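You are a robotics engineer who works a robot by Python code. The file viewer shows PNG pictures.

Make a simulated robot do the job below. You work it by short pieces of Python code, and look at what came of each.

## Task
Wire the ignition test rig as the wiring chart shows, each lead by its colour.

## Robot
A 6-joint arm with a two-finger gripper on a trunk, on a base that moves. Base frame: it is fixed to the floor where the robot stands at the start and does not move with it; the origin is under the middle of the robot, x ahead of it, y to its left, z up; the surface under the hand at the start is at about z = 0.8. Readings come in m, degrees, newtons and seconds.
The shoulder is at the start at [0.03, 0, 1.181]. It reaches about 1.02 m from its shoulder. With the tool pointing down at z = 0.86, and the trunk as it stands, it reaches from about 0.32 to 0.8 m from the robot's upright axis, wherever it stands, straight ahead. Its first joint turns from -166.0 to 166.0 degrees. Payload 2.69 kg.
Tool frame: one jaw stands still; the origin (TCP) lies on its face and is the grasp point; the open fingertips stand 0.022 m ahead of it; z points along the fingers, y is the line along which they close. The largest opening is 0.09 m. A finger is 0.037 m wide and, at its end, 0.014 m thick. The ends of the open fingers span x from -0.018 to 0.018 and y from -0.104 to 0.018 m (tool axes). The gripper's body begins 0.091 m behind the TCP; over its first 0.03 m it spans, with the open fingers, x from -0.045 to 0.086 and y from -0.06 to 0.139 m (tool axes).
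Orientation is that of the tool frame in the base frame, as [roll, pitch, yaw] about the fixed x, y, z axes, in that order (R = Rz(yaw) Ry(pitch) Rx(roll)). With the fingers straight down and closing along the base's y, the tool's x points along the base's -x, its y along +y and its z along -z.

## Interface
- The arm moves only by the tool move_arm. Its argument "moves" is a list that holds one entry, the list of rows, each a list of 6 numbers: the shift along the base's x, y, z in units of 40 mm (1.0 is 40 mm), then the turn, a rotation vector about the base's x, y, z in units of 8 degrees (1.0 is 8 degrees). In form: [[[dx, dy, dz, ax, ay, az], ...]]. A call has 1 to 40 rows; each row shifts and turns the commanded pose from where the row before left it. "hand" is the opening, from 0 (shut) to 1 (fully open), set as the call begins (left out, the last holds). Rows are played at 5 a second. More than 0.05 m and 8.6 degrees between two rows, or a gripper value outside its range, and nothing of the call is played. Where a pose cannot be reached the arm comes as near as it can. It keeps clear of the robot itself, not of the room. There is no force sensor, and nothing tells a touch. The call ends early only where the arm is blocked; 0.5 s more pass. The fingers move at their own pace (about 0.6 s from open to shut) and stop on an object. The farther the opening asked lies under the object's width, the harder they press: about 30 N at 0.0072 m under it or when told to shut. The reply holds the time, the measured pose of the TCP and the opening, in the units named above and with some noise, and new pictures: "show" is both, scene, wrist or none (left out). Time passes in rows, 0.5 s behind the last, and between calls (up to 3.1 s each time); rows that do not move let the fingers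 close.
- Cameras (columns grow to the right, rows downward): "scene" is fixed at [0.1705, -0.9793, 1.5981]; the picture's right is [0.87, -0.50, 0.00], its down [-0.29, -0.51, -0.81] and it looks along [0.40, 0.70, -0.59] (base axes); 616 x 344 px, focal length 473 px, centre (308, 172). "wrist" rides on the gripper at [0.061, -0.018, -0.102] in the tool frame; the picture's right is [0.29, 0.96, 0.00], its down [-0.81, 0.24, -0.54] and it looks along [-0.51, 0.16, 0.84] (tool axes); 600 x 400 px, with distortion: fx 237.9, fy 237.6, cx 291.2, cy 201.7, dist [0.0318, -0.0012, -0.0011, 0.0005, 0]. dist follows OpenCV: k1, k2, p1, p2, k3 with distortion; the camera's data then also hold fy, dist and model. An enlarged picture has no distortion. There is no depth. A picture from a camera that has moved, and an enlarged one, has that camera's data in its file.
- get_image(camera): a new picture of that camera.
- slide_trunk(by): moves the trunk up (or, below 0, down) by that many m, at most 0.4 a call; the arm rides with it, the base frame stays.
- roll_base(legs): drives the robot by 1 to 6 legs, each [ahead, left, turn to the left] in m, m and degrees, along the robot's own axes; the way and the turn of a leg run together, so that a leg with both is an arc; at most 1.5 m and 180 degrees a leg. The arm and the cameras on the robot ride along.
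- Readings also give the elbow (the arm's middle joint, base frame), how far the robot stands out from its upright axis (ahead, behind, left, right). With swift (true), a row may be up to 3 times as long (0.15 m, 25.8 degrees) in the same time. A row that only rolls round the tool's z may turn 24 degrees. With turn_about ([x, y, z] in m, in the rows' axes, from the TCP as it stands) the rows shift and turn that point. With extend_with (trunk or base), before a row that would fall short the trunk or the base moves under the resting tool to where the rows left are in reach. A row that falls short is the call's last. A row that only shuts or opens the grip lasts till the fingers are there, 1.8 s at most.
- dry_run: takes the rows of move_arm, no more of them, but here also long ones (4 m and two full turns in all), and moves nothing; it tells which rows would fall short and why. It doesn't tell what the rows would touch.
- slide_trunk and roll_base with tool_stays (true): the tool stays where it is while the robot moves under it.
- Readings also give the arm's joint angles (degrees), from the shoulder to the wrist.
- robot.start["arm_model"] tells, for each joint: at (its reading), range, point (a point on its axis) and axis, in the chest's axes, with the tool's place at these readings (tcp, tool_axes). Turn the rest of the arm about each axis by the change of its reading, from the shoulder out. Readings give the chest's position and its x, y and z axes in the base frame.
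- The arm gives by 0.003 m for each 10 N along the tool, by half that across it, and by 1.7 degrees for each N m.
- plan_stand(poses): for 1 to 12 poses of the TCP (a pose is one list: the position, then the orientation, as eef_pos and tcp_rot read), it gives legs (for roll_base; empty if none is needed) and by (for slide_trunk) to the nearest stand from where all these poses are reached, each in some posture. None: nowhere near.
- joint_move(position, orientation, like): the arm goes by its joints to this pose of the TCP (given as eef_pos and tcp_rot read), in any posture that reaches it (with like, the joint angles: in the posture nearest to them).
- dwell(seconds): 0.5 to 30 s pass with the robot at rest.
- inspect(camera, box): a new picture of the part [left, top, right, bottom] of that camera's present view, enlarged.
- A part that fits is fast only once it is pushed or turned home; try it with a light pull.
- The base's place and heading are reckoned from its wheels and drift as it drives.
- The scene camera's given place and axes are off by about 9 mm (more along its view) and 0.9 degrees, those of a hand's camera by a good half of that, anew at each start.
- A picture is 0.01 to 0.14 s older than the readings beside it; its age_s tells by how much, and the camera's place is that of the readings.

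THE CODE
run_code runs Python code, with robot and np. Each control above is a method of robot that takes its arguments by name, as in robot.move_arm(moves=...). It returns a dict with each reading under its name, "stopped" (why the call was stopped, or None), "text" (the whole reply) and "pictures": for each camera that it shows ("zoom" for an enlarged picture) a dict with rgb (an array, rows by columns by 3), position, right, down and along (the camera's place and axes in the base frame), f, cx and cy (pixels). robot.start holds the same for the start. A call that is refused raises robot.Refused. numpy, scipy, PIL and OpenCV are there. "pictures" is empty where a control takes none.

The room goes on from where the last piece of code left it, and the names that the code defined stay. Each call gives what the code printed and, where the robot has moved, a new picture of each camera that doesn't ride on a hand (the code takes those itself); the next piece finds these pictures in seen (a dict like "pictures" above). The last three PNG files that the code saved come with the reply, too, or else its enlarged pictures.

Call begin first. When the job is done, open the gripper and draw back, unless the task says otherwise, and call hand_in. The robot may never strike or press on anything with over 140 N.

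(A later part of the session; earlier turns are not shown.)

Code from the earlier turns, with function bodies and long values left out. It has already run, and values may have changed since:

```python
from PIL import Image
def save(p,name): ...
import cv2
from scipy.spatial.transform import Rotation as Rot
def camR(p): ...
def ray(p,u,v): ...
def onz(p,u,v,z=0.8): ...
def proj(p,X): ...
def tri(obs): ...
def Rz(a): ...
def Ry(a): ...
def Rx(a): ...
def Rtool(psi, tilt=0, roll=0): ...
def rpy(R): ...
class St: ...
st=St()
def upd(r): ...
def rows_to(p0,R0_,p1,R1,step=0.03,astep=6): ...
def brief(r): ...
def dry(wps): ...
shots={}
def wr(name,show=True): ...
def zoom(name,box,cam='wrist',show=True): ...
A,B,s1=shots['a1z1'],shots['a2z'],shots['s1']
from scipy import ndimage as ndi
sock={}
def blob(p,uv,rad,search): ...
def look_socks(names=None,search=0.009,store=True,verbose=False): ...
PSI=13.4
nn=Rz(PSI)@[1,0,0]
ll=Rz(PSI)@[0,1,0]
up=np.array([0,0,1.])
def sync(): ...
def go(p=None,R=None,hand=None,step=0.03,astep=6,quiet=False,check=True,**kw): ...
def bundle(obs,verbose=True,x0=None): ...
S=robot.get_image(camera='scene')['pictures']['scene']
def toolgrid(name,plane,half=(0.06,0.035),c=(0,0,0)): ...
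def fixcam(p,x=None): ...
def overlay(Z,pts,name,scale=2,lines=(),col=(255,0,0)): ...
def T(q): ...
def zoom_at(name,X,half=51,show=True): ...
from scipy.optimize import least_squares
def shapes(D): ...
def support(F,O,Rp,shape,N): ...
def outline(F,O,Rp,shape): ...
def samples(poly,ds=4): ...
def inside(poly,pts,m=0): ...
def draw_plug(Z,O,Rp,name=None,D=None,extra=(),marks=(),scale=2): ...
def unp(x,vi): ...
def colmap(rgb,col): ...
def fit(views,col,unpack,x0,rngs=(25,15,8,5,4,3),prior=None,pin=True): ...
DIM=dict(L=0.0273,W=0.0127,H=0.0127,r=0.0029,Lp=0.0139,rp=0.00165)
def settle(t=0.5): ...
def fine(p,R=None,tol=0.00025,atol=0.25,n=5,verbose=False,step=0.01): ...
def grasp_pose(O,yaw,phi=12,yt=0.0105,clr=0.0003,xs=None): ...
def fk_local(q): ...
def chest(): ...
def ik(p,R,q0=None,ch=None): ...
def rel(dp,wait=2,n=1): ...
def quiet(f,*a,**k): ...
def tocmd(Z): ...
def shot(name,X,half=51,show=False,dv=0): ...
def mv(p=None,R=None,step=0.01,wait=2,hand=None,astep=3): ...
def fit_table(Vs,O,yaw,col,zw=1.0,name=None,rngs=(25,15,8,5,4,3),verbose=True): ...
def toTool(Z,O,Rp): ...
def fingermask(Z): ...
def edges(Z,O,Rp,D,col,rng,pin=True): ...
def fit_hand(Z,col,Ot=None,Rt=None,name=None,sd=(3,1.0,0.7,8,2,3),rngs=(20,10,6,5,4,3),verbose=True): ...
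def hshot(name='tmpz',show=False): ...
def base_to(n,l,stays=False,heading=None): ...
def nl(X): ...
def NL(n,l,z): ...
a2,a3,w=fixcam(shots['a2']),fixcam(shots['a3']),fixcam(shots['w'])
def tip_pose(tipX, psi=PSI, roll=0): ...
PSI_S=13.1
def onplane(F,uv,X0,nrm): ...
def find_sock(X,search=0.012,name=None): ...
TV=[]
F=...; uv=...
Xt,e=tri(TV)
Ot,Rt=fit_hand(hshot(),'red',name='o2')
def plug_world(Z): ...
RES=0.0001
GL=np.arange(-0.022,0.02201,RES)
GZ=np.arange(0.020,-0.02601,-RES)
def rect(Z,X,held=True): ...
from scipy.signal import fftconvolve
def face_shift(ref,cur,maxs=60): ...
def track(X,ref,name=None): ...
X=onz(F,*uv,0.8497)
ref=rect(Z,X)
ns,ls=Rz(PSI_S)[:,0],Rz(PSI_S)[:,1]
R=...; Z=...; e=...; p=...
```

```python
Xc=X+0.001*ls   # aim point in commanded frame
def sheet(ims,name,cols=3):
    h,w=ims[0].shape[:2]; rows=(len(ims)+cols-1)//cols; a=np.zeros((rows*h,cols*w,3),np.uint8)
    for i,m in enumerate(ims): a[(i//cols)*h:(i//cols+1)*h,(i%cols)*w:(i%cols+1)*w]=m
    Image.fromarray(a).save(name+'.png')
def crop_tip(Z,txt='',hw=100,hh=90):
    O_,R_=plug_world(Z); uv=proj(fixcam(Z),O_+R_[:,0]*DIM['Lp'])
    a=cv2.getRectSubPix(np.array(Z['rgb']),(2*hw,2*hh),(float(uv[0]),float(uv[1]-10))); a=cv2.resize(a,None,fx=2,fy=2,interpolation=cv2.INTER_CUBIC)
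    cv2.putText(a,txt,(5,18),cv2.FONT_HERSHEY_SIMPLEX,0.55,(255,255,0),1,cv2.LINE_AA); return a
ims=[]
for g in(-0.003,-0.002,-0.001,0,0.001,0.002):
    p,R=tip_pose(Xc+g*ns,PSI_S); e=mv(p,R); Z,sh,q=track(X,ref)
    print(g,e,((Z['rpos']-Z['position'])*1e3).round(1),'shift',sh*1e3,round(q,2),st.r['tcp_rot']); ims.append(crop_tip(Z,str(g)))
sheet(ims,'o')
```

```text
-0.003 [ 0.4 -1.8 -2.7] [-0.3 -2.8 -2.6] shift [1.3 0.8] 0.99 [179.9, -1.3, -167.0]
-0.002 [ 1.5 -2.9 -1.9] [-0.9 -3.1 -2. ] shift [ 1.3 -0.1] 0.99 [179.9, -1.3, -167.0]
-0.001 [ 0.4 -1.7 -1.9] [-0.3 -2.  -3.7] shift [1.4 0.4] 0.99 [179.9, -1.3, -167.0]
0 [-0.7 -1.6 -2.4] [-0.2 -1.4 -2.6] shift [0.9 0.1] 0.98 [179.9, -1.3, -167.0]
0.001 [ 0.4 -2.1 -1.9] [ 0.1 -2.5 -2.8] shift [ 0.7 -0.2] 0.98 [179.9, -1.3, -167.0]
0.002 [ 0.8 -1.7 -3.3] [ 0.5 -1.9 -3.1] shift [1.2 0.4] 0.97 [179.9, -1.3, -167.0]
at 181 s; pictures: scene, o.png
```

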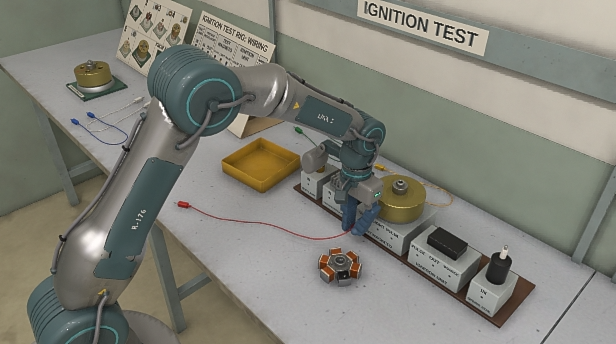

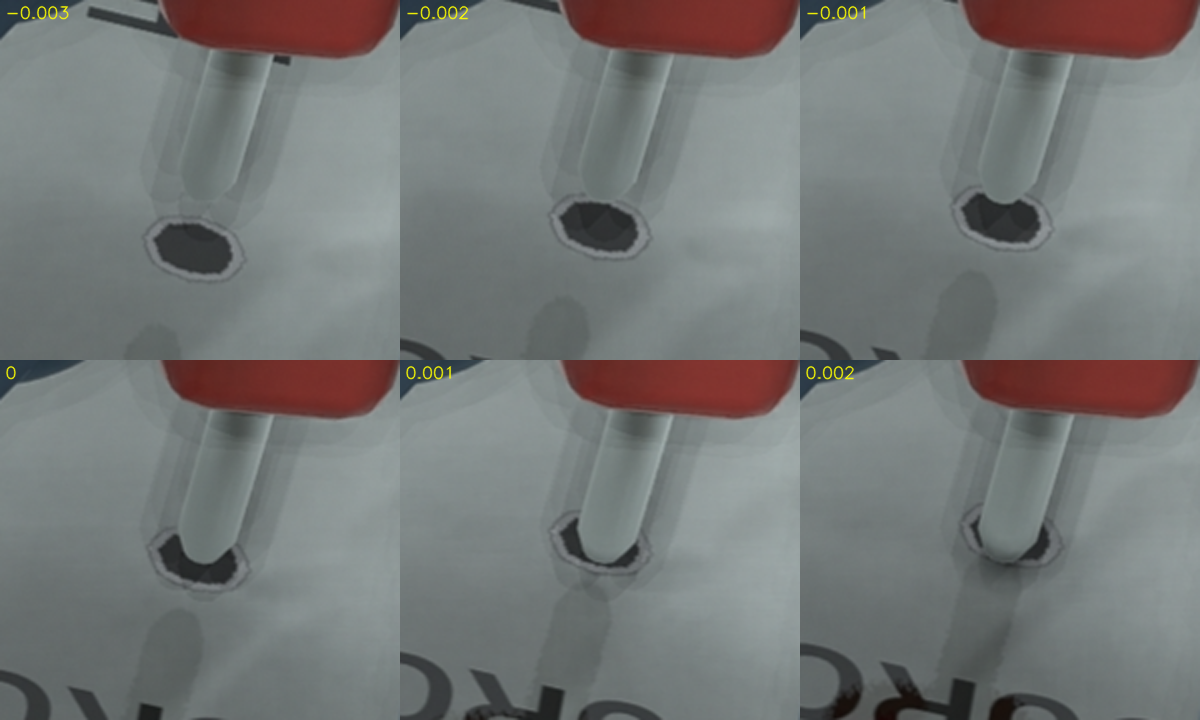

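```python
p,R=tip_pose(Xc-0.002*ns,PSI_S); mv(p,R)
dX=0.0020*ns-0.0023*up
X=X+dX; Xc=Xc+dX
ims=[]
for g in(-0.004,-0.002,-0.001,0,0.001,0.002):
    p,R=tip_pose(Xc+g*ns,PSI_S); e=mv(p,R); Z,sh,q=track(X,ref)
    print(g,e,((Z['rpos']-Z['position'])*1e3).round(1),'shift',sh*1e3,round(q,2),st.r['tcp_rot']); ims.append(crop_tip(Z,str(g)))
sheet(ims,'o')
```

```text
-0.004 [ 0.4 -2.4 -2.8] [ 0.9 -1.3 -2.6] shift [ 1.2 -0.6] 0.84 [179.9, -1.3, -167.0]
-0.002 [-0.2 -2.6 -3.6] [-0.3 -1.9 -3.7] shift [ 1.2 -0.1] 0.87 [179.9, -1.3, -167.0]
-0.001 [ 1.9 -1.2 -3.1] [ 0.7 -2.2 -4.3] shift [1.2 0.6] 0.88 [179.9, -1.3, -167.0]
0 [ 1.  -2.6 -1.9] [-0.4 -2.6 -1.9] shift [1.1 0. ] 0.9 [179.9, -1.3, -167.0]
0.001 [-0.3 -1.3 -2.7] [-0.6 -2.6 -1.7] shift [1.1 0.5] 0.88 [179.9, -1.3, -167.0]
0.002 [-0.4 -2.  -2.9] [-0.1 -2.6 -1.5] shift [ 0.9 -0.1] 0.89 [179.9, -1.3, -167.0]
at 186 s; pictures: scene, o.png
```

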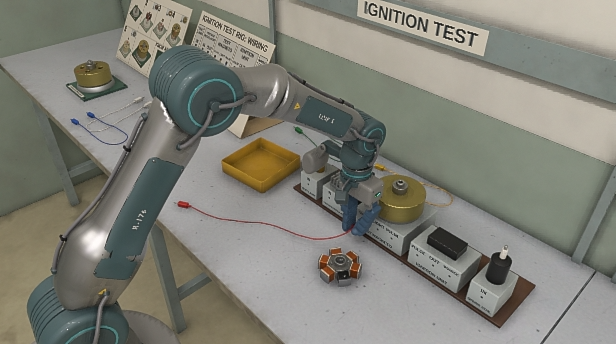

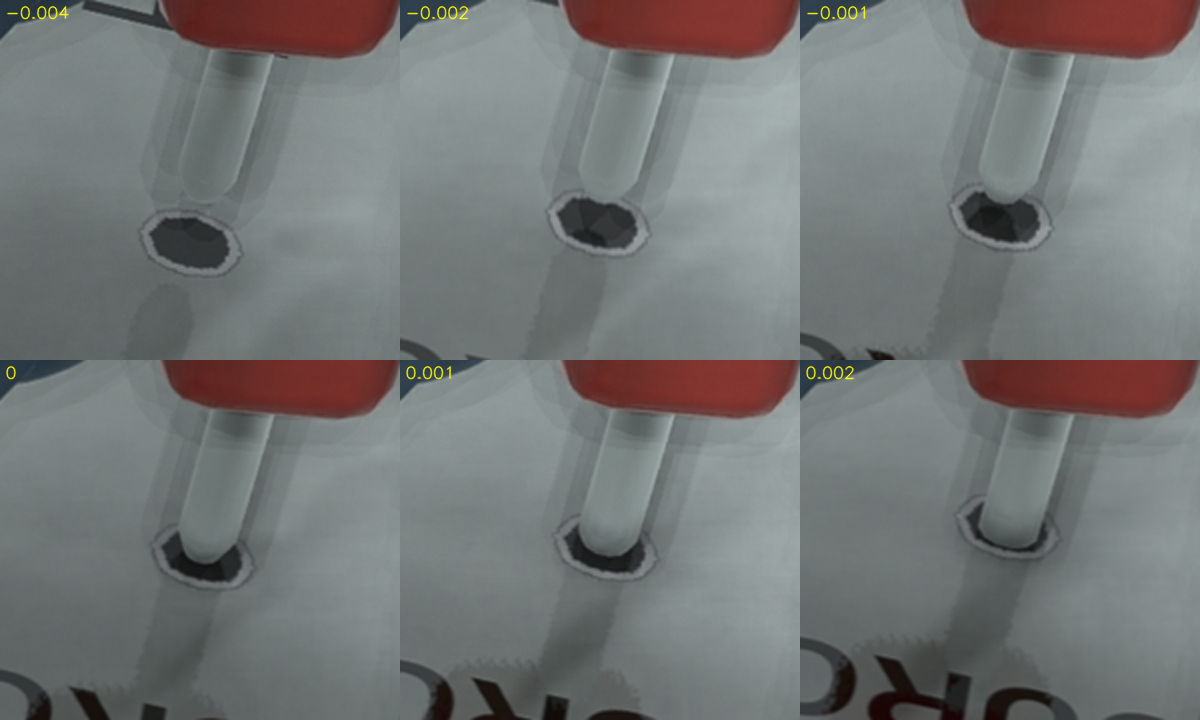

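```python
ims=[]
for g in(0.004,0.006,0.008,0.010,0.012,0.014):
    p,R=tip_pose(Xc+g*ns,PSI_S); e=mv(p,R); Z,sh,q=track(X,ref)
    print(g,e,((Z['rpos']-Z['position'])*1e3).round(1),'shift',sh*1e3,round(q,2),st.r['tcp_rot'],st.w); ims.append(crop_tip(Z,str(g)))
    if sh[1]>0.003: break
sheet(ims,'o')
fit_hand(hshot(),'red',Ot,Rt,name='o2')
```

```text
0.004 [-0.1 -2.3 -3.1] [ 0.8 -2.3 -2.7] shift [0.8 0.4] 0.91 [179.8, -1.4, -166.9] 0.0116
0.006 [-1.2 -1.2 -1.1] [-2.  -1.8 -2.2] shift [0.7 1.3] 0.93 [179.8, -1.4, -166.9] 0.0116
0.008 [ 0.2 -1.6 -1.5] [-0.6 -2.2 -3. ] shift [0.7 1.1] 0.87 [179.8, -1.4, -166.9] 0.0116
0.01 [-2.3 -3.  -1.5] [-1.5 -1.9 -0.8] shift [0.7 2.2] 0.91 [179.9, -1.6, -167.0] 0.0116
0.012 [-3.9 -2.3 -1.4] [-4.  -2.3 -2.2] shift [0.8 3.5] 0.93 [179.9, -1.7, -167.0] 0.0116
in hand O [-26.36  -7.91  13.6 ] tip [-40.25  -8.02  13.07] rot [-1.7 -2.  -0.9] sd [0.38 0.09 0.51 1.22 1.45 0.47] med 0.51 94
at 190 s; pictures: scene, o.png, o2.png
```

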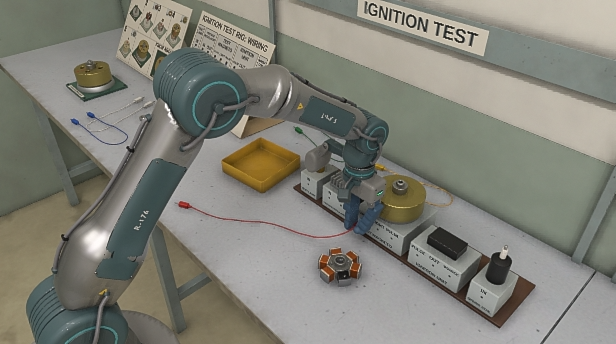

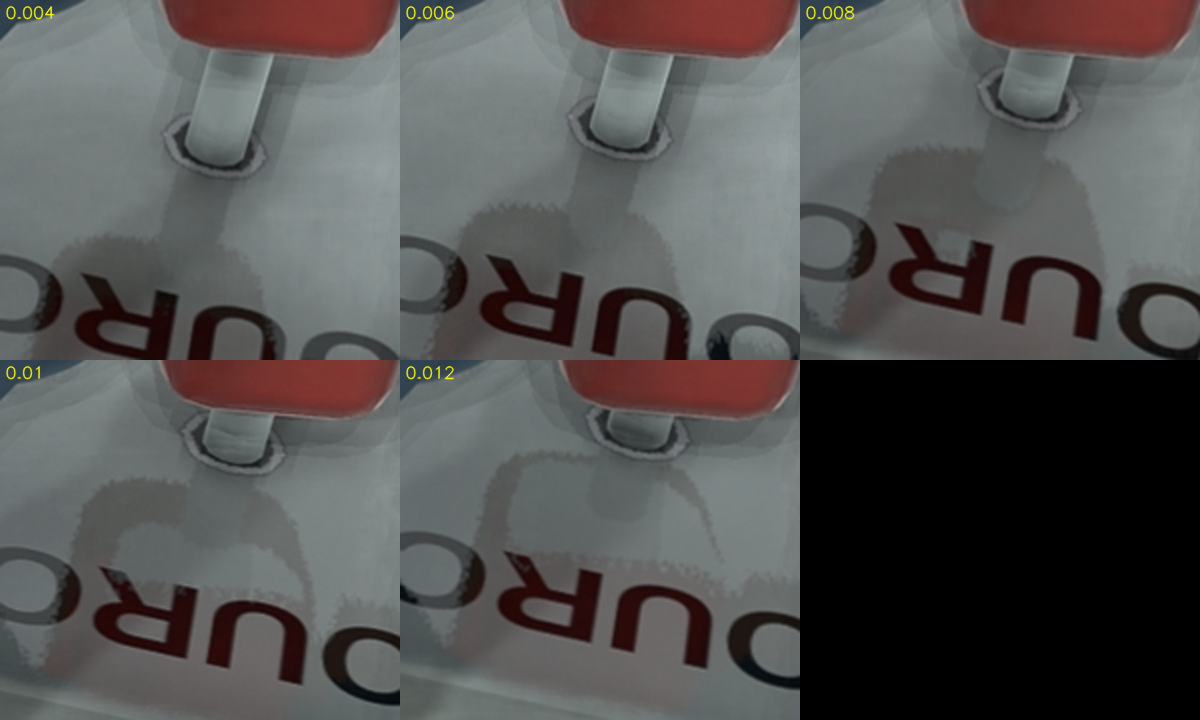

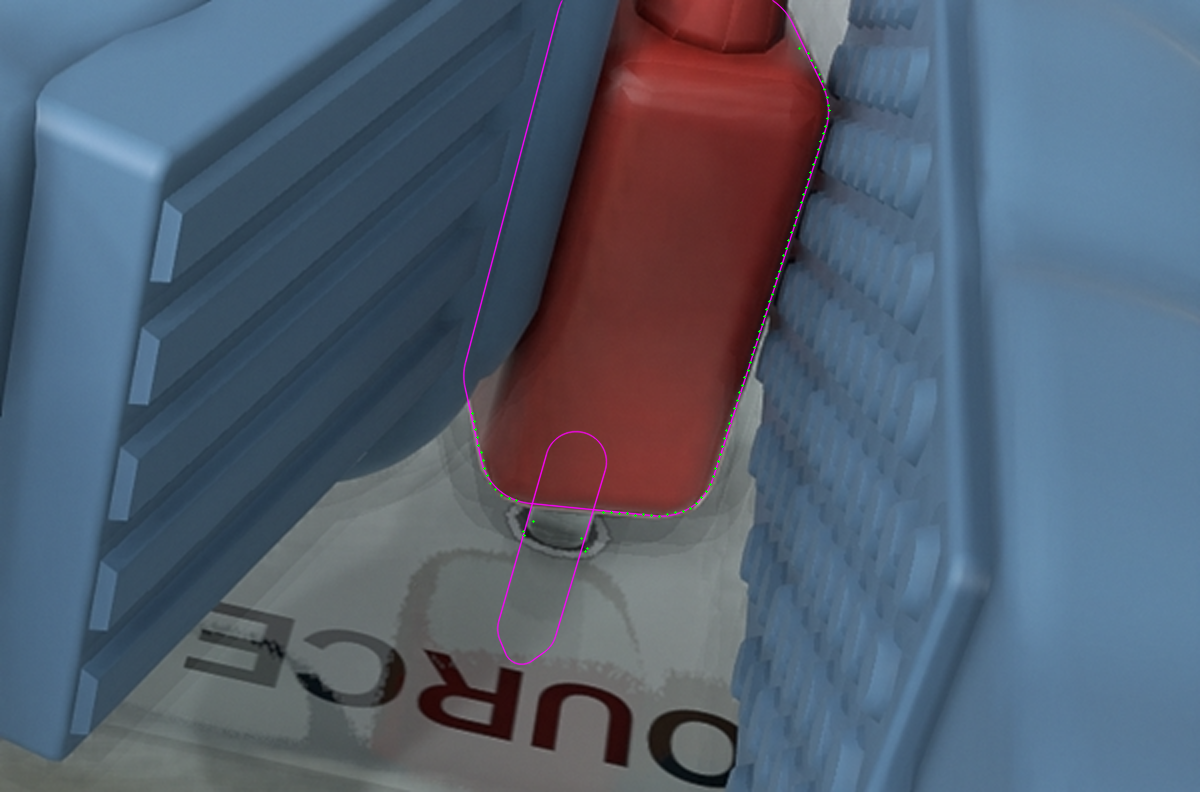

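```python
ims=[]
for g in(0.013,0.014,0.015,0.016,0.017,0.018):
    p,R=tip_pose(Xc+g*ns,PSI_S); e=mv(p,R); Z,sh,q=track(X,ref)
    print(g,e,((Z['rpos']-Z['position'])*1e3).round(1),'shift',sh*1e3,round(q,2),'depth',round(g*1e3-sh[1]*870,1),st.r['tcp_rot'],st.w); ims.append(crop_tip(Z,str(g)))
    if sh[1]>0.0055: break
sheet(ims,'o')
fit_hand(hshot(),'red',Ot,Rt,name='o2')
```

```text
0.013 [-3.3 -2.2 -2.4] [-3.9 -3.4 -3. ] shift [0.7 4. ] 0.94 depth 9.5 [179.9, -1.7, -167.0] 0.0116
0.014 [-4.  -2.4 -2.4] [-4.6 -3.5 -3. ] shift [0.7 5. ] 0.93 depth 9.6 [179.8, -1.8, -167.0] 0.0116
0.015 [-2.5 -2.4 -1.5] [-2.8 -3.5 -2.9] shift [0.7 2.8] 0.89 depth 12.6 [179.7, -1.7, -167.0] 0.0116
0.016 [-3.5 -2.6 -1.5] [-3.8 -3.8 -2.9] shift [0.7 4.1] 0.87 depth 12.4 [179.7, -1.7, -167.0] 0.0116
0.017 [-2.8 -1.5 -1.8] [-3.5 -2.5 -3.3] shift [0.8 4. ] 0.81 depth 13.5 [179.7, -1.7, -167.0] 0.0116
0.018 [-3.7 -1.8 -1.8] [-4.4 -2.7 -3.2] shift [0.7 5.3] 0.8 depth 13.4 [179.7, -1.7, -167.1] 0.0116
in hand O [-26.11  -7.89  13.21] tip [-40.    -7.97  12.65] rot [-0.5 -2.2 -0.8] sd [0.43 0.09 0.55 1.25 0.72 0.41] med 0.38 97
at 194 s; pictures: scene, o.png, o2.png
```

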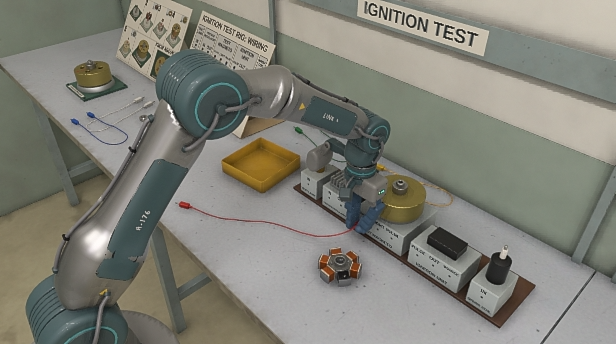

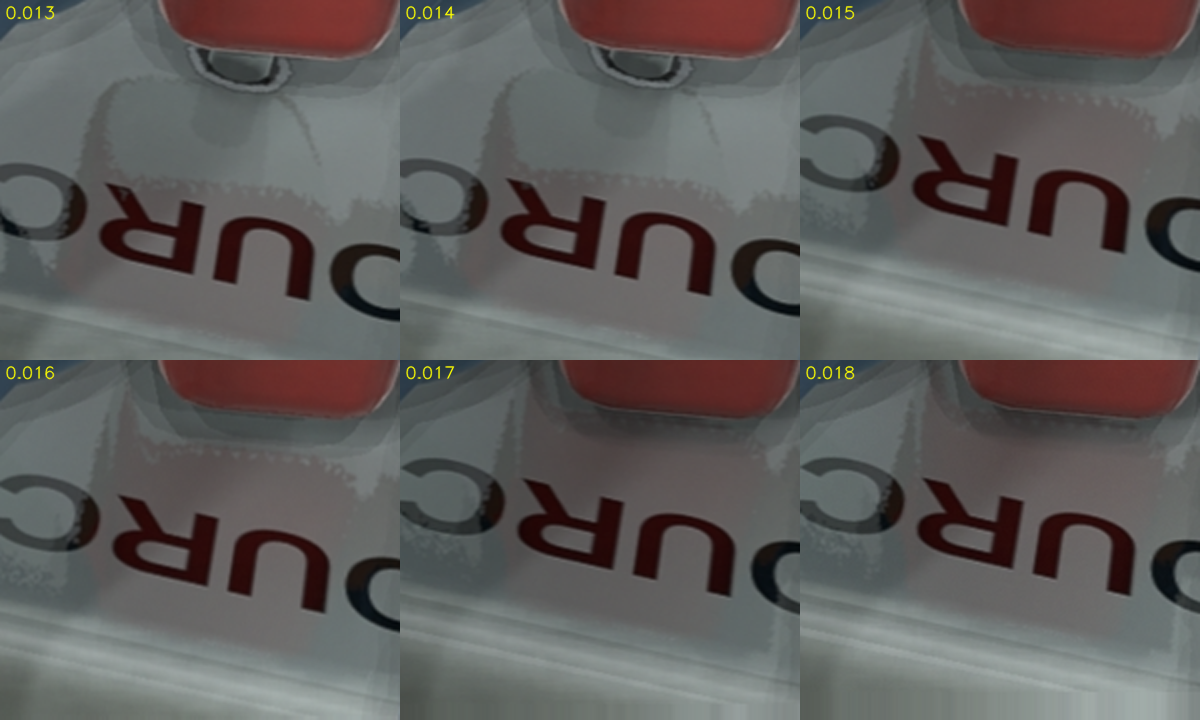

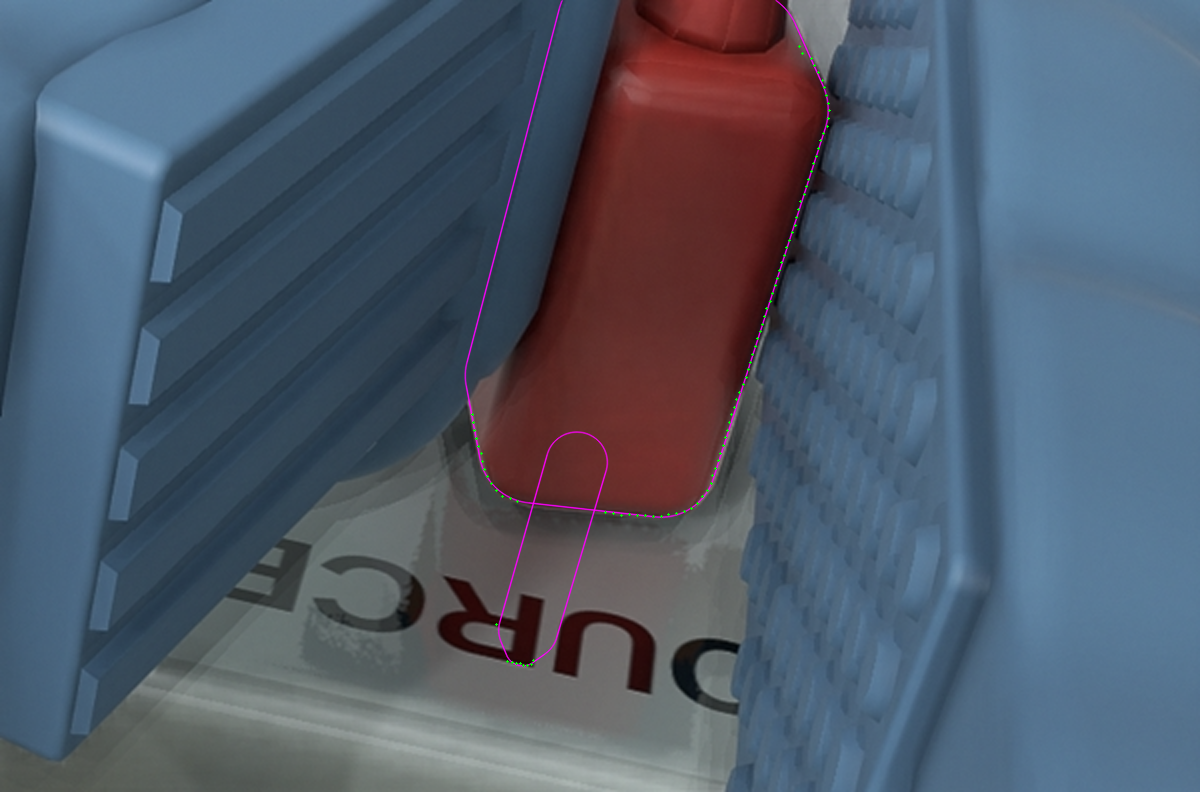

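```python
ims=[]
for g in(0.019,0.020,0.014,0.012,0.018,0.0145):
    p,R=tip_pose(Xc+g*ns,PSI_S); e=mv(p,R,step=0.002); Z,sh,q=track(X,ref)
    print(g,e,((Z['rpos']-Z['position'])*1e3).round(1),'shift',sh*1e3,round(q,2),'depth',round(g*1e3-sh[1]*870,1),st.r['tcp_rot'],st.w); ims.append(crop_tip(Z,str(g)))
sheet(ims,'o')
```

```text
0.019 [-4.7 -2.  -1.8] [-4.5 -3.5 -3.7] shift [-4.3  6. ] 0.25 depth 13.8 [179.7, -1.8, -167.0] 0.0116
0.02 [-5.6 -2.2 -1.7] [-5.5 -3.7 -3.6] shift [-4.8 -6. ] 0.35 depth 25.2 [179.7, -1.9, -167.1] 0.0116
0.014 [ 0.1 -1.1 -2. ] [-0.2 -2.  -2.1] shift [0.8 0.2] 0.87 depth 13.8 [179.9, -1.5, -166.9] 0.0116
0.012 [ 2.  -0.6 -2.1] [ 1.3 -2.  -3.1] shift [ 0.8 -2.1] 0.81 depth 13.8 [179.8, -1.3, -166.8] 0.0116
0.018 [-3.7 -1.8 -1.8] [-3.4 -4.  -2.7] shift [0.8 5.4] 0.8 depth 13.3 [179.7, -1.7, -167.1] 0.0116
0.0145 [-0.3 -1.1 -2. ] [ 0.2 -1.  -2.3] shift [0.7 0.8] 0.89 depth 13.8 [179.8, -1.6, -166.9] 0.0116
at 199 s; pictures: scene, o.png
```

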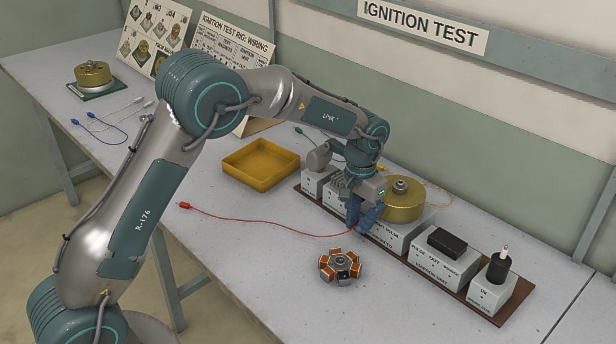

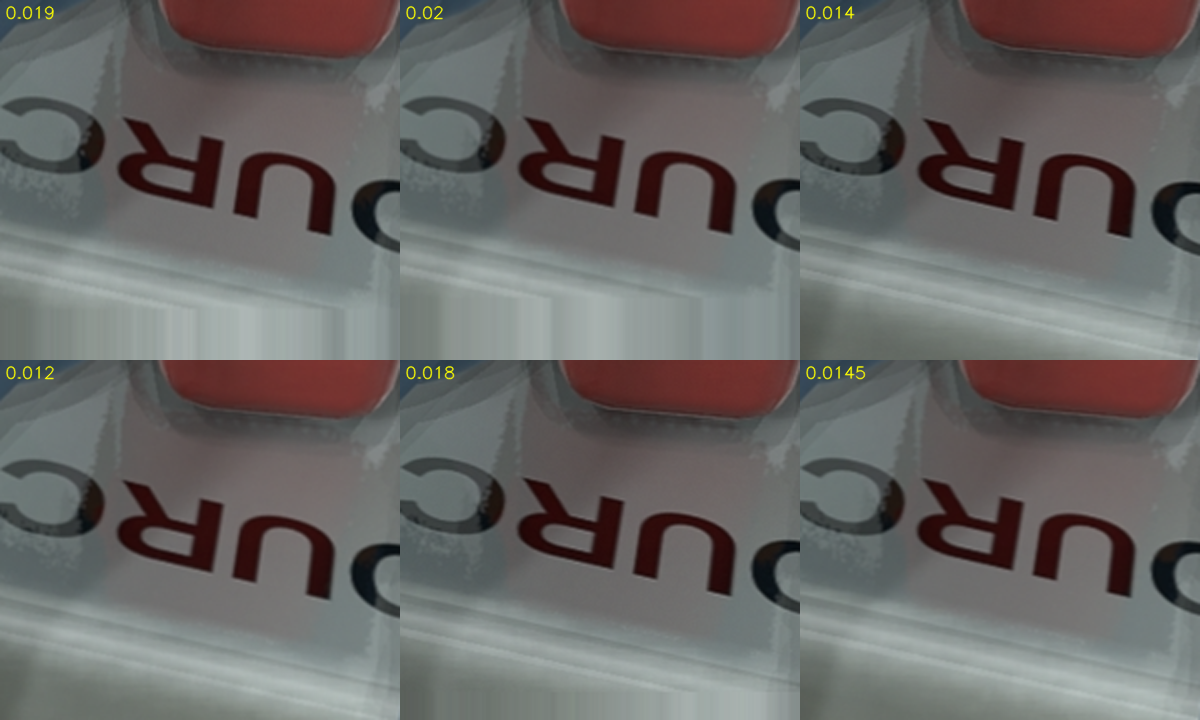

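```python
def release(openw=0.19):
    mv(hand=openw,wait=7); mv(st.cp+0.0012*ls-0.001*ns,wait=1); mv(st.cp+0.022*up-0.003*ns,step=0.006,wait=0); mv(st.cp+0.035*up-0.02*ns,step=0.015,wait=2)
sockc={'Msrc':Xc.copy()}
release(); print(st.w)
wr('w'); uv=proj(S,Xc); zoom('s3',[uv[0]-60,uv[1]-30,uv[0]+44,uv[1]+28],cam='scene')
zoom('s4',[130,170,234,228],cam='scene')
```

```text
0.0166
at 204 s; pictures: scene, w.png, s3.png, s4.png
```

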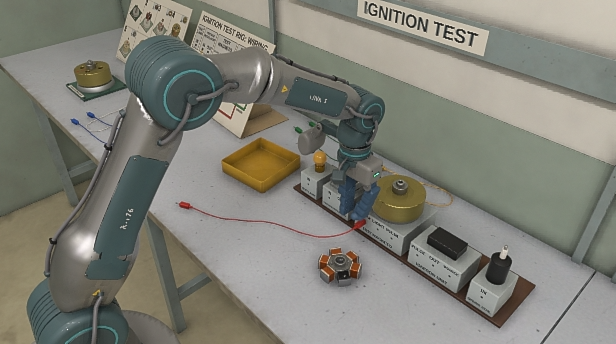

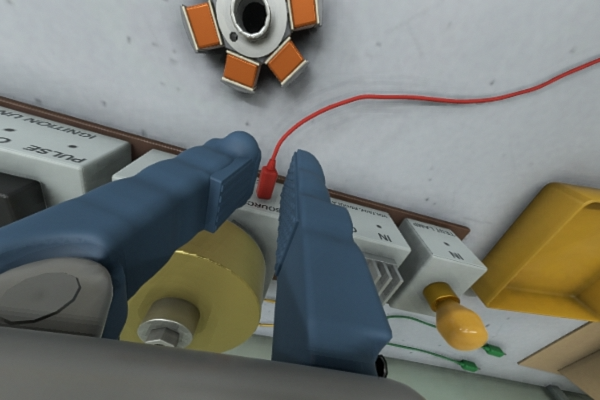

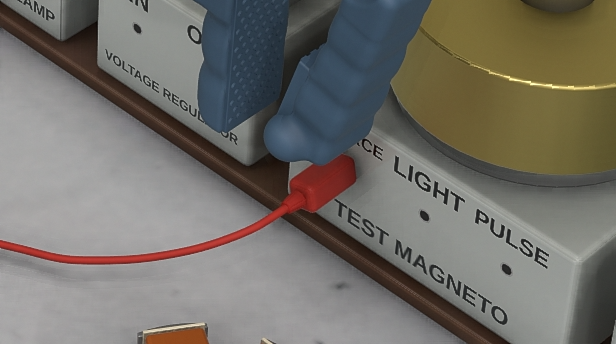

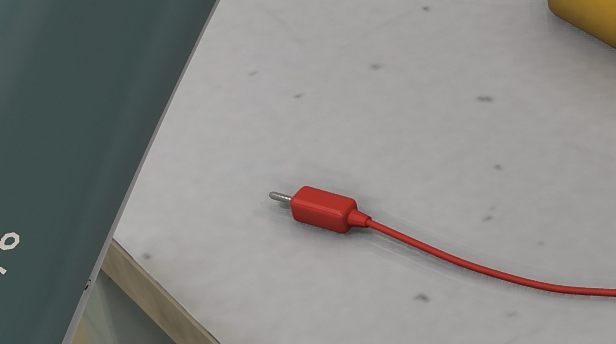

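```python
sp=dict(Vin=(163,110),Vout=(185,125),Msrc=(230,154),Mlight=(255,171),Mpulse=(282,187),Ipulse=(331,219),Iout=(361,240),Isrc=(393,260),Cin=(455,301))
for k in sock:
    v=nl(sock[k]); sock[k]=NL(0.6040+(v[1]+0.488)*0.0055,v[1],0.8455)
def sres(x):
    r=[(proj(fixcam(s1,x),sock[k])-uv)/1.5 for k,uv in sp.items()]
    r+=[(proj(fixcam(S,x),[0.4285,-0.0296,0.806])-[207,199])/0.8,(proj(fixcam(S,x),[0.3777,-0.0083,0.806])-[185,200.5])/0.8]
    return np.r_[np.concatenate(r),x[:3]/0.009,x[3:]/0.012]
sol=least_squares(sres,np.zeros(6),x_scale=0.01); SX=sol.x; print(SX,sol.fun.round(1))
def sonz(p,u,v,z=0.806): return onz(fixcam(p,SX),u,v,z)
tipB=sonz(shots['s4'],270,194); bootB=sonz(shots['s4'],370,221); dv=tipB-bootB; yw=np.degrees(np.arctan2(dv[1],dv[0])); O=tipB-dv/np.linalg.norm(dv)*0.014
print(nl(O),yw,np.linalg.norm(dv))
for n,(u,v) in dict(blue1=(75,122),blue2=(91,115),white1=(139,100),white2=(149,104),green1=(299,130),green2=(313,124),yel1=(370,177),yel2=(379,167),yelloop=(452,200),trayF=(262,193),chartR=(241,138),chartRB=(289,119),chartL=(177,91),edge1=(285,343),edge2=(100,160),wall1=(600,270),wall2=(330,122),wrench=(152,130)).items():
    print(n,nl(sonz(S,u,v,0.803)))
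def grasp_rev(O,yaw,phi=12,yt=0.0105,clr=0.0003):
    # tool reversed, body centred in the fingers
    O2=O+Rz(yaw)@[-DIM['L'],0,0]; return grasp_pose(O2,yaw+180,phi,yt,clr,xs=0.016)
gp,gR=grasp_rev(O,yw); print(ik(gp,gR))
go(st.cp+[0,0,0.06]-0.04*nn,quiet=True)
go(gp+[0,0,0.09],gR,hand=0.23)
Z=shot('q1',O+Rz(yw)@[-0.012,0,0],70); draw_plug(Z,O,Rz(yw),'o',scale=1)
```

```text
[ 0.0003  0.003   0.0165 -0.0068  0.0079  0.0036] [ 0.1  0.5  0.4  0.2 -0.4 -0.1 -0.5 -0.7 -0.1  0.6  0.2  0.7  0.2 -0.3 -0.2 -0.  -0.2 -0.5  0.2 -0.3  0.4  0.   0.   0.3  1.8 -0.6  0.7  0.3]
[ 0.3488 -0.0986  0.806 ] 128.79748899114722 0.04973649728465051
blue1 [0.3229 0.4979 0.803 ]
blue2 [0.3798 0.5066 0.803 ]
white1 [0.5463 0.4938 0.803 ]
white2 [0.5571 0.4431 0.803 ]
green1 [ 0.8151 -0.0402  0.803 ]
green2 [ 0.873  -0.0443  0.803 ]
yel1 [ 0.7881 -0.3555  0.803 ]
yel2 [ 0.8425 -0.3427  0.803 ]
yelloop [ 0.8656 -0.5656  0.803 ]
trayF [ 0.5292 -0.2047  0.803 ]
chartR [0.6535 0.0488 0.803 ]
chartRB [0.8383 0.033  0.803 ]
chartL [0.6792 0.4625 0.803 ]
edge1 [ 0.2774 -0.5796  0.803 ]
edge2 [0.2877 0.2346 0.803 ]
wall1 [ 0.8925 -0.9197  0.803 ]
wall2 [ 0.9219 -0.0733  0.803 ]
wrench [0.4787 0.2807 0.803 ]
(array([-54.,  19.,   0., 125.,  -8.,  24., 112.]), np.float64(0.0))
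t 208.7 p [0.3754, -0.0226, 0.9082] rot [167.7, 0.4, 128.7] w 0.0203 j [-54.5, 9.5, 0.0, 121.2, -6.0, 37.7, 110.1] stop None
   err mm [ 1.6 -2.4 -3.3] deg [-0.1 -0.5 -0.1]
at 209 s; pictures: scene, o.png
```

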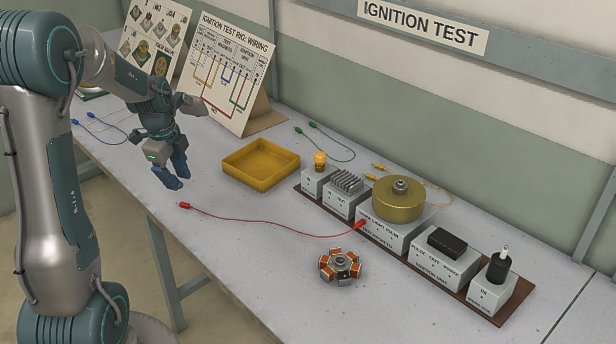

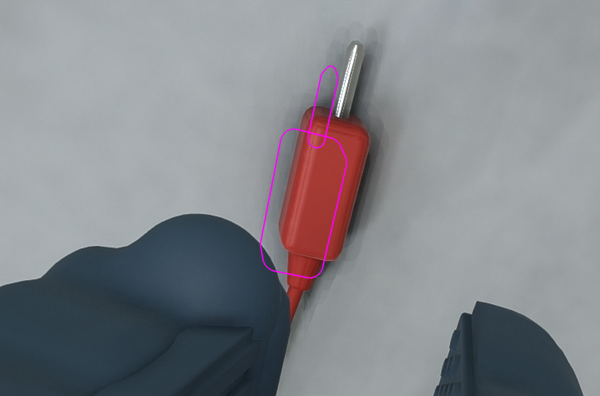

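```python
offs=[]
def note_off(Z): offs.append((st.p-st.cp+Z['rpos']-Z['position'])/2); return np.mean(offs[-3:],0)
def resync():
    settle(); Z=tocmd(wr('tmp',False)); st.cp=st.cp+note_off(Z)*0+offs[-1]; offs.clear()
def coarse(Z,O,yaw,col,rad=0.02):
    F=fixcam(Z); cm=colmap(Z['rgb'],col)
    m=(cm>0.55) if col!='white' else (cm>np.median(cm)+0.25)
    m=m.astype(np.float32)*2-1; best=None
    sc=F['f']/((O-F['position'])@F['along']); k=int(rad*sc)
    for dy in np.arange(-24,25,4):
        poly=outline(F,O,Rz(yaw+dy),shapes(DIM)[0]); lo=np.floor(poly.min(0)).astype(int); hi=np.ceil(poly.max(0)).astype(int)
        t=np.zeros((hi[1]-lo[1]+1,hi[0]-lo[0]+1),np.uint8); cv2.fillConvexPoly(t,(poly-lo).astype(np.int32),1)
        pad=k+300; mp=np.pad(m,pad,constant_values=-0.3); x0,y0=lo[0]+pad-k,lo[1]+pad-k
        r=cv2.matchTemplate(mp[y0:y0+t.shape[0]+2*k,x0:x0+t.shape[1]+2*k],t.astype(np.float32),cv2.TM_CCORR)/t.sum()
        i,j=np.unravel_index(r.argmax(),r.shape)
        if best is None or r[i,j]>best[0]: best=(r[i,j],dy,np.array([j-k,i-k]))
    O2=onz(F,*(proj(F,O)+best[2]),O[2]); print('coarse',round(float(best[0]),2),best[1],((O2-O)*1e3).round(1)); return O2,yaw+best[1]
ZT=0.7997
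def approach(O,yw,col,rev=False,hs=(0.05,0.03,0.017),docoarse=True,**kw):
    gpose=(lambda O,yw: grasp_rev(O,yw,**kw)) if rev else (lambda O,yw: grasp_pose(O,yw,**kw))
    resync(); O=O.copy(); O[2]=ZT+0.0063
    Z=shot('tmpz',O+Rz(yw)@[-0.010,0,0],70); off=note_off(Z)
    if docoarse: O,yw=coarse(Z,O,yw,col)
    O,yw=fit_table(Z,O,yw,col,3,'o')
    for h in hs:
        gp,gR=gpose(O,yw); mv(gp+[0,0,h],gR,step=0.015,wait=3)
        Z=shot('tmpz',O+Rz(yw)@[-0.007,0,0],57); off=note_off(Z)
        F=fixcam(Z); O=onz(F,*proj(F,O),ZT+0.0063-off[2])
        O,yw=fit_table(Z,O,yw,col,3,'o')
    print('off',(off*1e3).round(1),'free-depth fit:'); fit_table(Z,O,yw,col,0.1)
    return O,yw,gpose
def grab(O,yw,gpose,col,over=0.001):
    gp,gR=gpose(O,yw); mv(gp+[0,0,0.004],gR,step=0.005,wait=1); e=mv(gp-[0,0,over],gR,step=0.003)
    Z=shot('tmpz',O+Rz(yw)@[-0.007,0,0],57); O2,y2=fit_table(Z,O,yw,col,3,'o2')
    print('down err',e,'apparent shift',(Rz(yw).T@(O2-O)*1e3).round(1),'tool',(toTool(Z,O2,Rz(y2))[0]*1e3).round(1))
    mv(hand=0.0,wait=8); w0=st.w; mv(st.cp+[0,0,0.02],step=0.005); print('grip',w0,st.w)
O,yw,gpose=approach(O,yw,'red',rev=True)
```

```text
coarse 0.98 0 [-0.3  3.7  0. ]
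fit shift [-0.88  0.55 -0.    2.45 -0.    0.   -0.  ] sdz 0.33 med 0.98 n 65 [ 0.361  -0.0109  0.806 ]
fit shift [-0.48 -0.11  0.04 -1.93 -0.   -0.    0.06] sdz 0.32 med 0.74 n 90 [ 0.3604 -0.011   0.8064]
fit shift [-0.31 -0.01  0.08 -0.94 -0.   -0.    0.12] sdz 0.32 med 0.37 n 94 [ 0.3602 -0.011   0.8063]
fit shift [-0.02 -0.4   0.13 -0.75 -0.   -0.    0.19] sdz 0.31 med 0.32 n 131 [ 0.3603 -0.0115  0.8063]
off [-0.2 -0.2  0. ] free-depth fit:
fit shift [-0.44  0.09  0.96  0.26 -0.    0.    0.  ] sdz 0.65 med 0.43 n 132 [ 0.3599 -0.0114  0.8073]
at 213 s; pictures: scene, o.png
```

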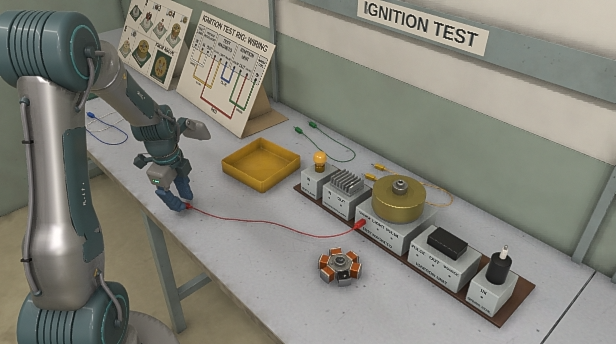

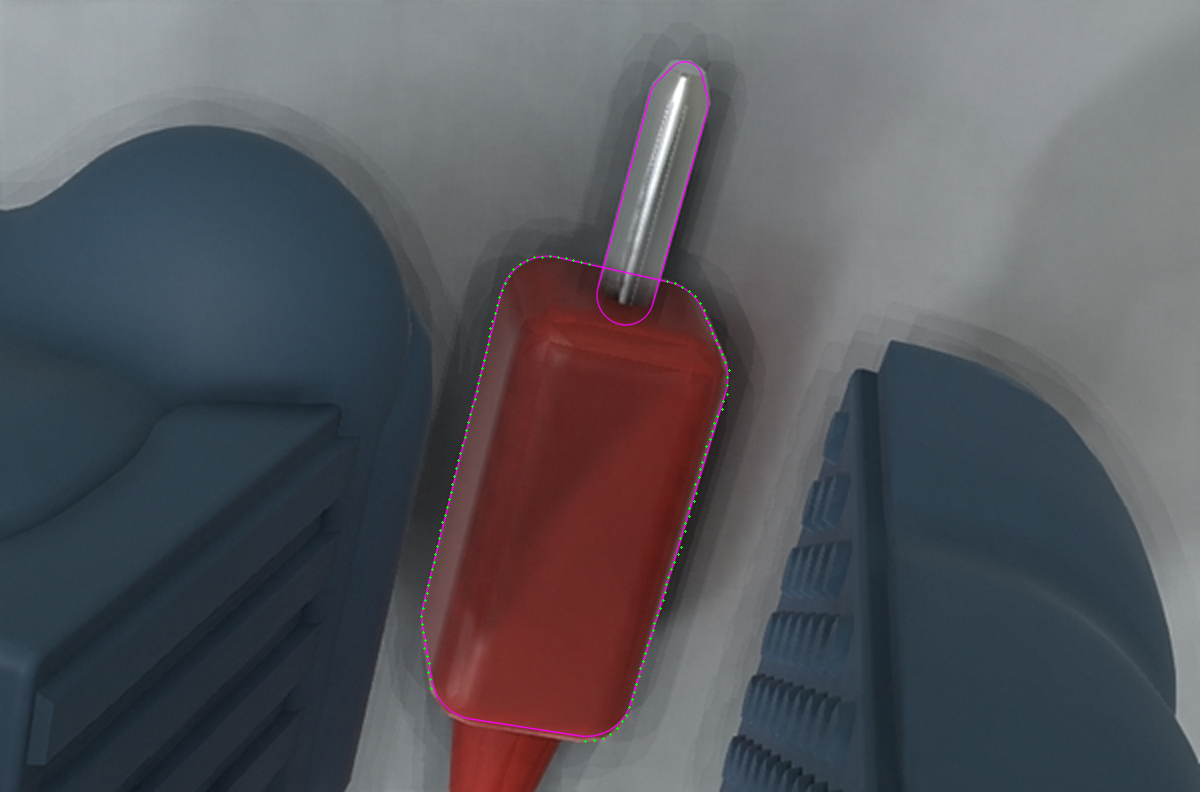

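```python
grab(O,yw,gpose,'red')
assert 0.010<st.w<0.0135
wps=[(NL(0.37,-0.16,0.90),Rtool(-45,0,6)),(NL(0.38,-0.28,1.01),Rtool(-20,0,0)),(NL(0.39,-0.45,1.11),Rtool(20,0,0)),(NL(0.39,-0.65,1.09),Rtool(70,0,0)),(NL(0.41,-0.80,0.93),Rtool(110,0,12))]
t=dry(wps)
if 'every row' in t:
    for p,R in wps[:3]: go(p,R,step=0.02,astep=5,quiet=True)
    print(st.w); wr('w')
```

```text
fit shift [-0.43  0.15  0.04  0.09 -0.    0.    0.06] sdz 0.29 med 0.32 n 123 [ 0.3599 -0.0113  0.8064]
down err [-0.8 -0.6  1.2] apparent shift [0.4 0.3 0.1] tool [11.8 -9.1 12.7]
grip 0.0117 0.0117
every row is in reach
0.0117
at 226 s; pictures: scene, o2.png, w.png
```

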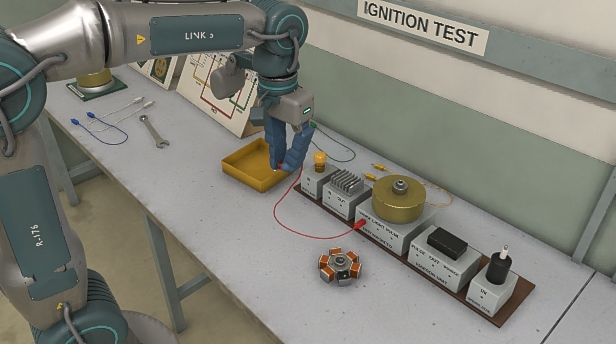

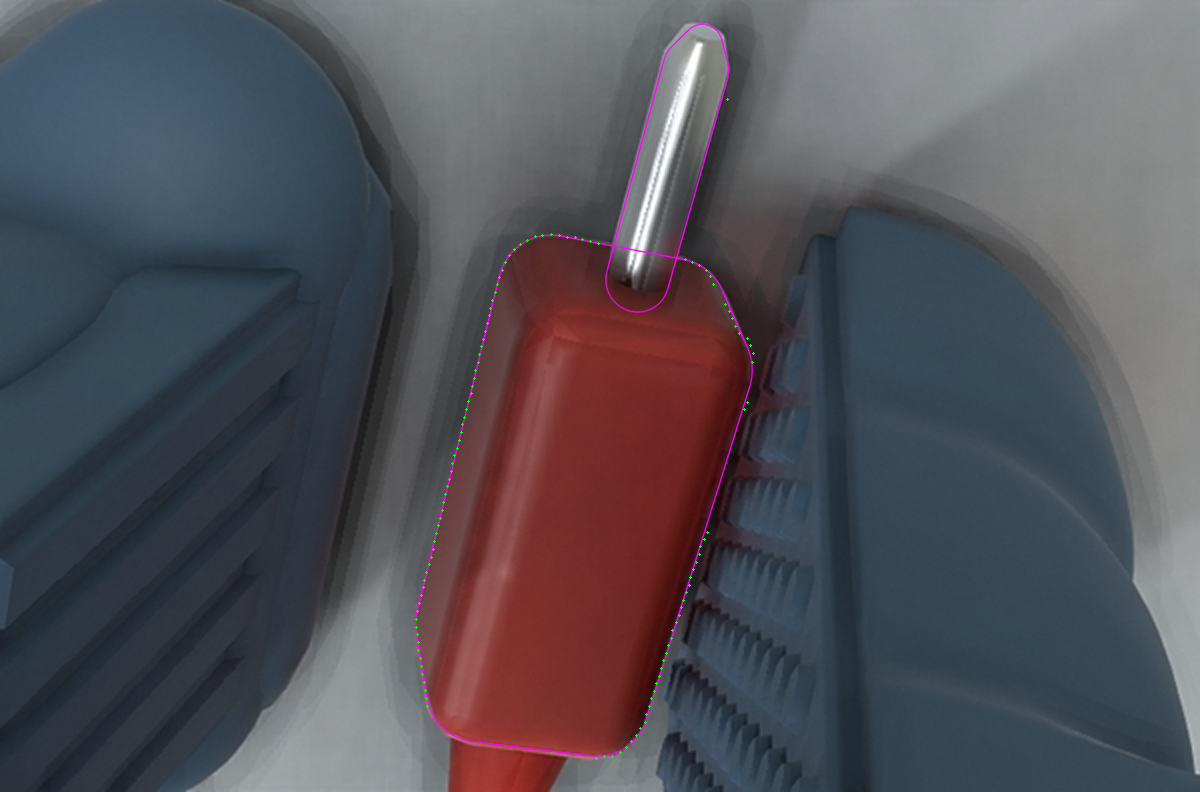

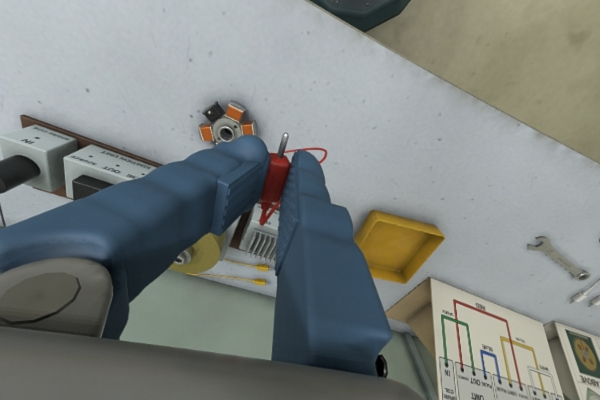

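```python
for p,R in wps[3:]: go(p,R,step=0.02,astep=5,quiet=True)
resync()
def put_down(n,l,psi,openw=0.23):
    R=Rtool(psi,0,12); go(NL(n,l,0.86),R,step=0.02,astep=5,quiet=True); resync()
    e=mv(NL(n,l,0.8215),R,step=0.008); print('down',e)
    mv(hand=openw,wait=7); mv(st.cp+Rz(psi)@[0,0.002,0],wait=0); mv(st.cp+[0,0,0.02],step=0.007,wait=0); mv(st.cp+[0,0,0.07],step=0.025)
zoom('s3',[280,180,520,344],cam='scene')
put_down(0.42,-0.83,120)
wr('w')
```

```text
down [0.6 0.4 1.4]
at 241 s; pictures: scene, s3.png, w.png
```

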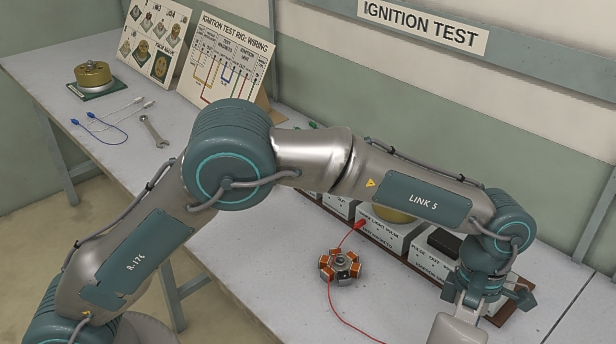

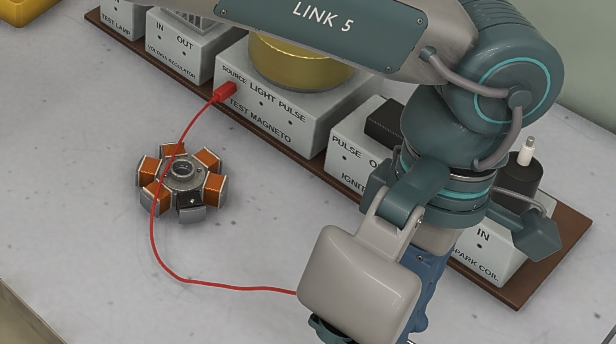

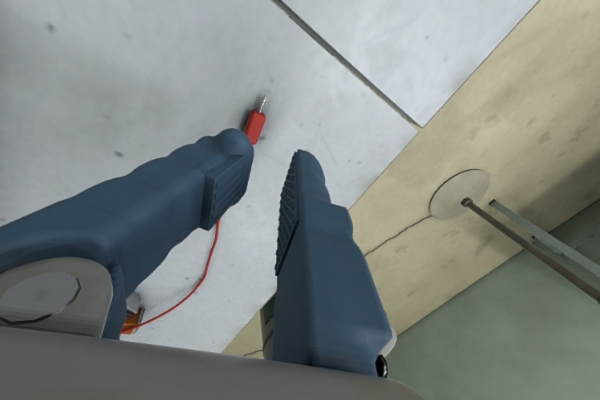

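```python
W=fixcam(tocmd(shots['w'])); print('pole foot',nl(onz(W,466,202,0.01)),nl(onz(W,430,211,0.0)))
def from_px(F,tip,boot):
    a,b=onz(F,*tip,0.806),onz(F,*boot,0.806); dv=a-b; L=np.linalg.norm(dv); print('len',round(L*1e3,1))
    return a-dv/L*0.014,float(np.degrees(np.arctan2(dv[1],dv[0])))
O,yw=from_px(W,(265,96),(250,143)); print(nl(O),yw)
go(st.cp+[0,0,0.03],Rtool(30,0,0),quiet=True)
gp,gR=grasp_pose(O,yw); print(ik(gp,gR)); go(gp+[0,0,0.08],gR,quiet=True)
O,yw,gpose=approach(O,yw,'red')
```

```text
pole foot [-1.2054 -0.8637  0.01  ] [-1.0303 -0.6963  0.    ]
len 42.2
[ 0.426  -0.8383  0.806 ] -65.81169615566986
(array([34., 34.,  0., 98., 15., 43., 21.]), np.float64(0.0))
coarse 0.68 4 [4.7 1.1 0. ]
fit shift [-0.09 -2.12  0.01 -2.51 -0.   -0.    0.01] sdz 0.33 med 0.62 n 56 [ 0.6132 -0.7177  0.806 ]
fit shift [ 0.1  -0.2   0.01 -0.79  0.   -0.    0.02] sdz 0.32 med 0.6 n 89 [ 0.6134 -0.718   0.8059]
fit shift [-1.07 -0.8   0.11 -3.   -0.   -0.    0.16] sdz 0.31 med 0.38 n 93 [ 0.6122 -0.7186  0.8066]
fit shift [-0.12  0.12  0.03  0.13 -0.    0.    0.04] sdz 0.3 med 0.36 n 153 [ 0.6121 -0.7185  0.8066]
off [-1.   0.2 -0.5] free-depth fit:
fit shift [-0.06  0.21  0.3   0.51 -0.    0.    0.  ] sdz 0.73 med 0.6 n 142 [ 0.612  -0.7183  0.8069]
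at 252 s; pictures: scene, o.png
```

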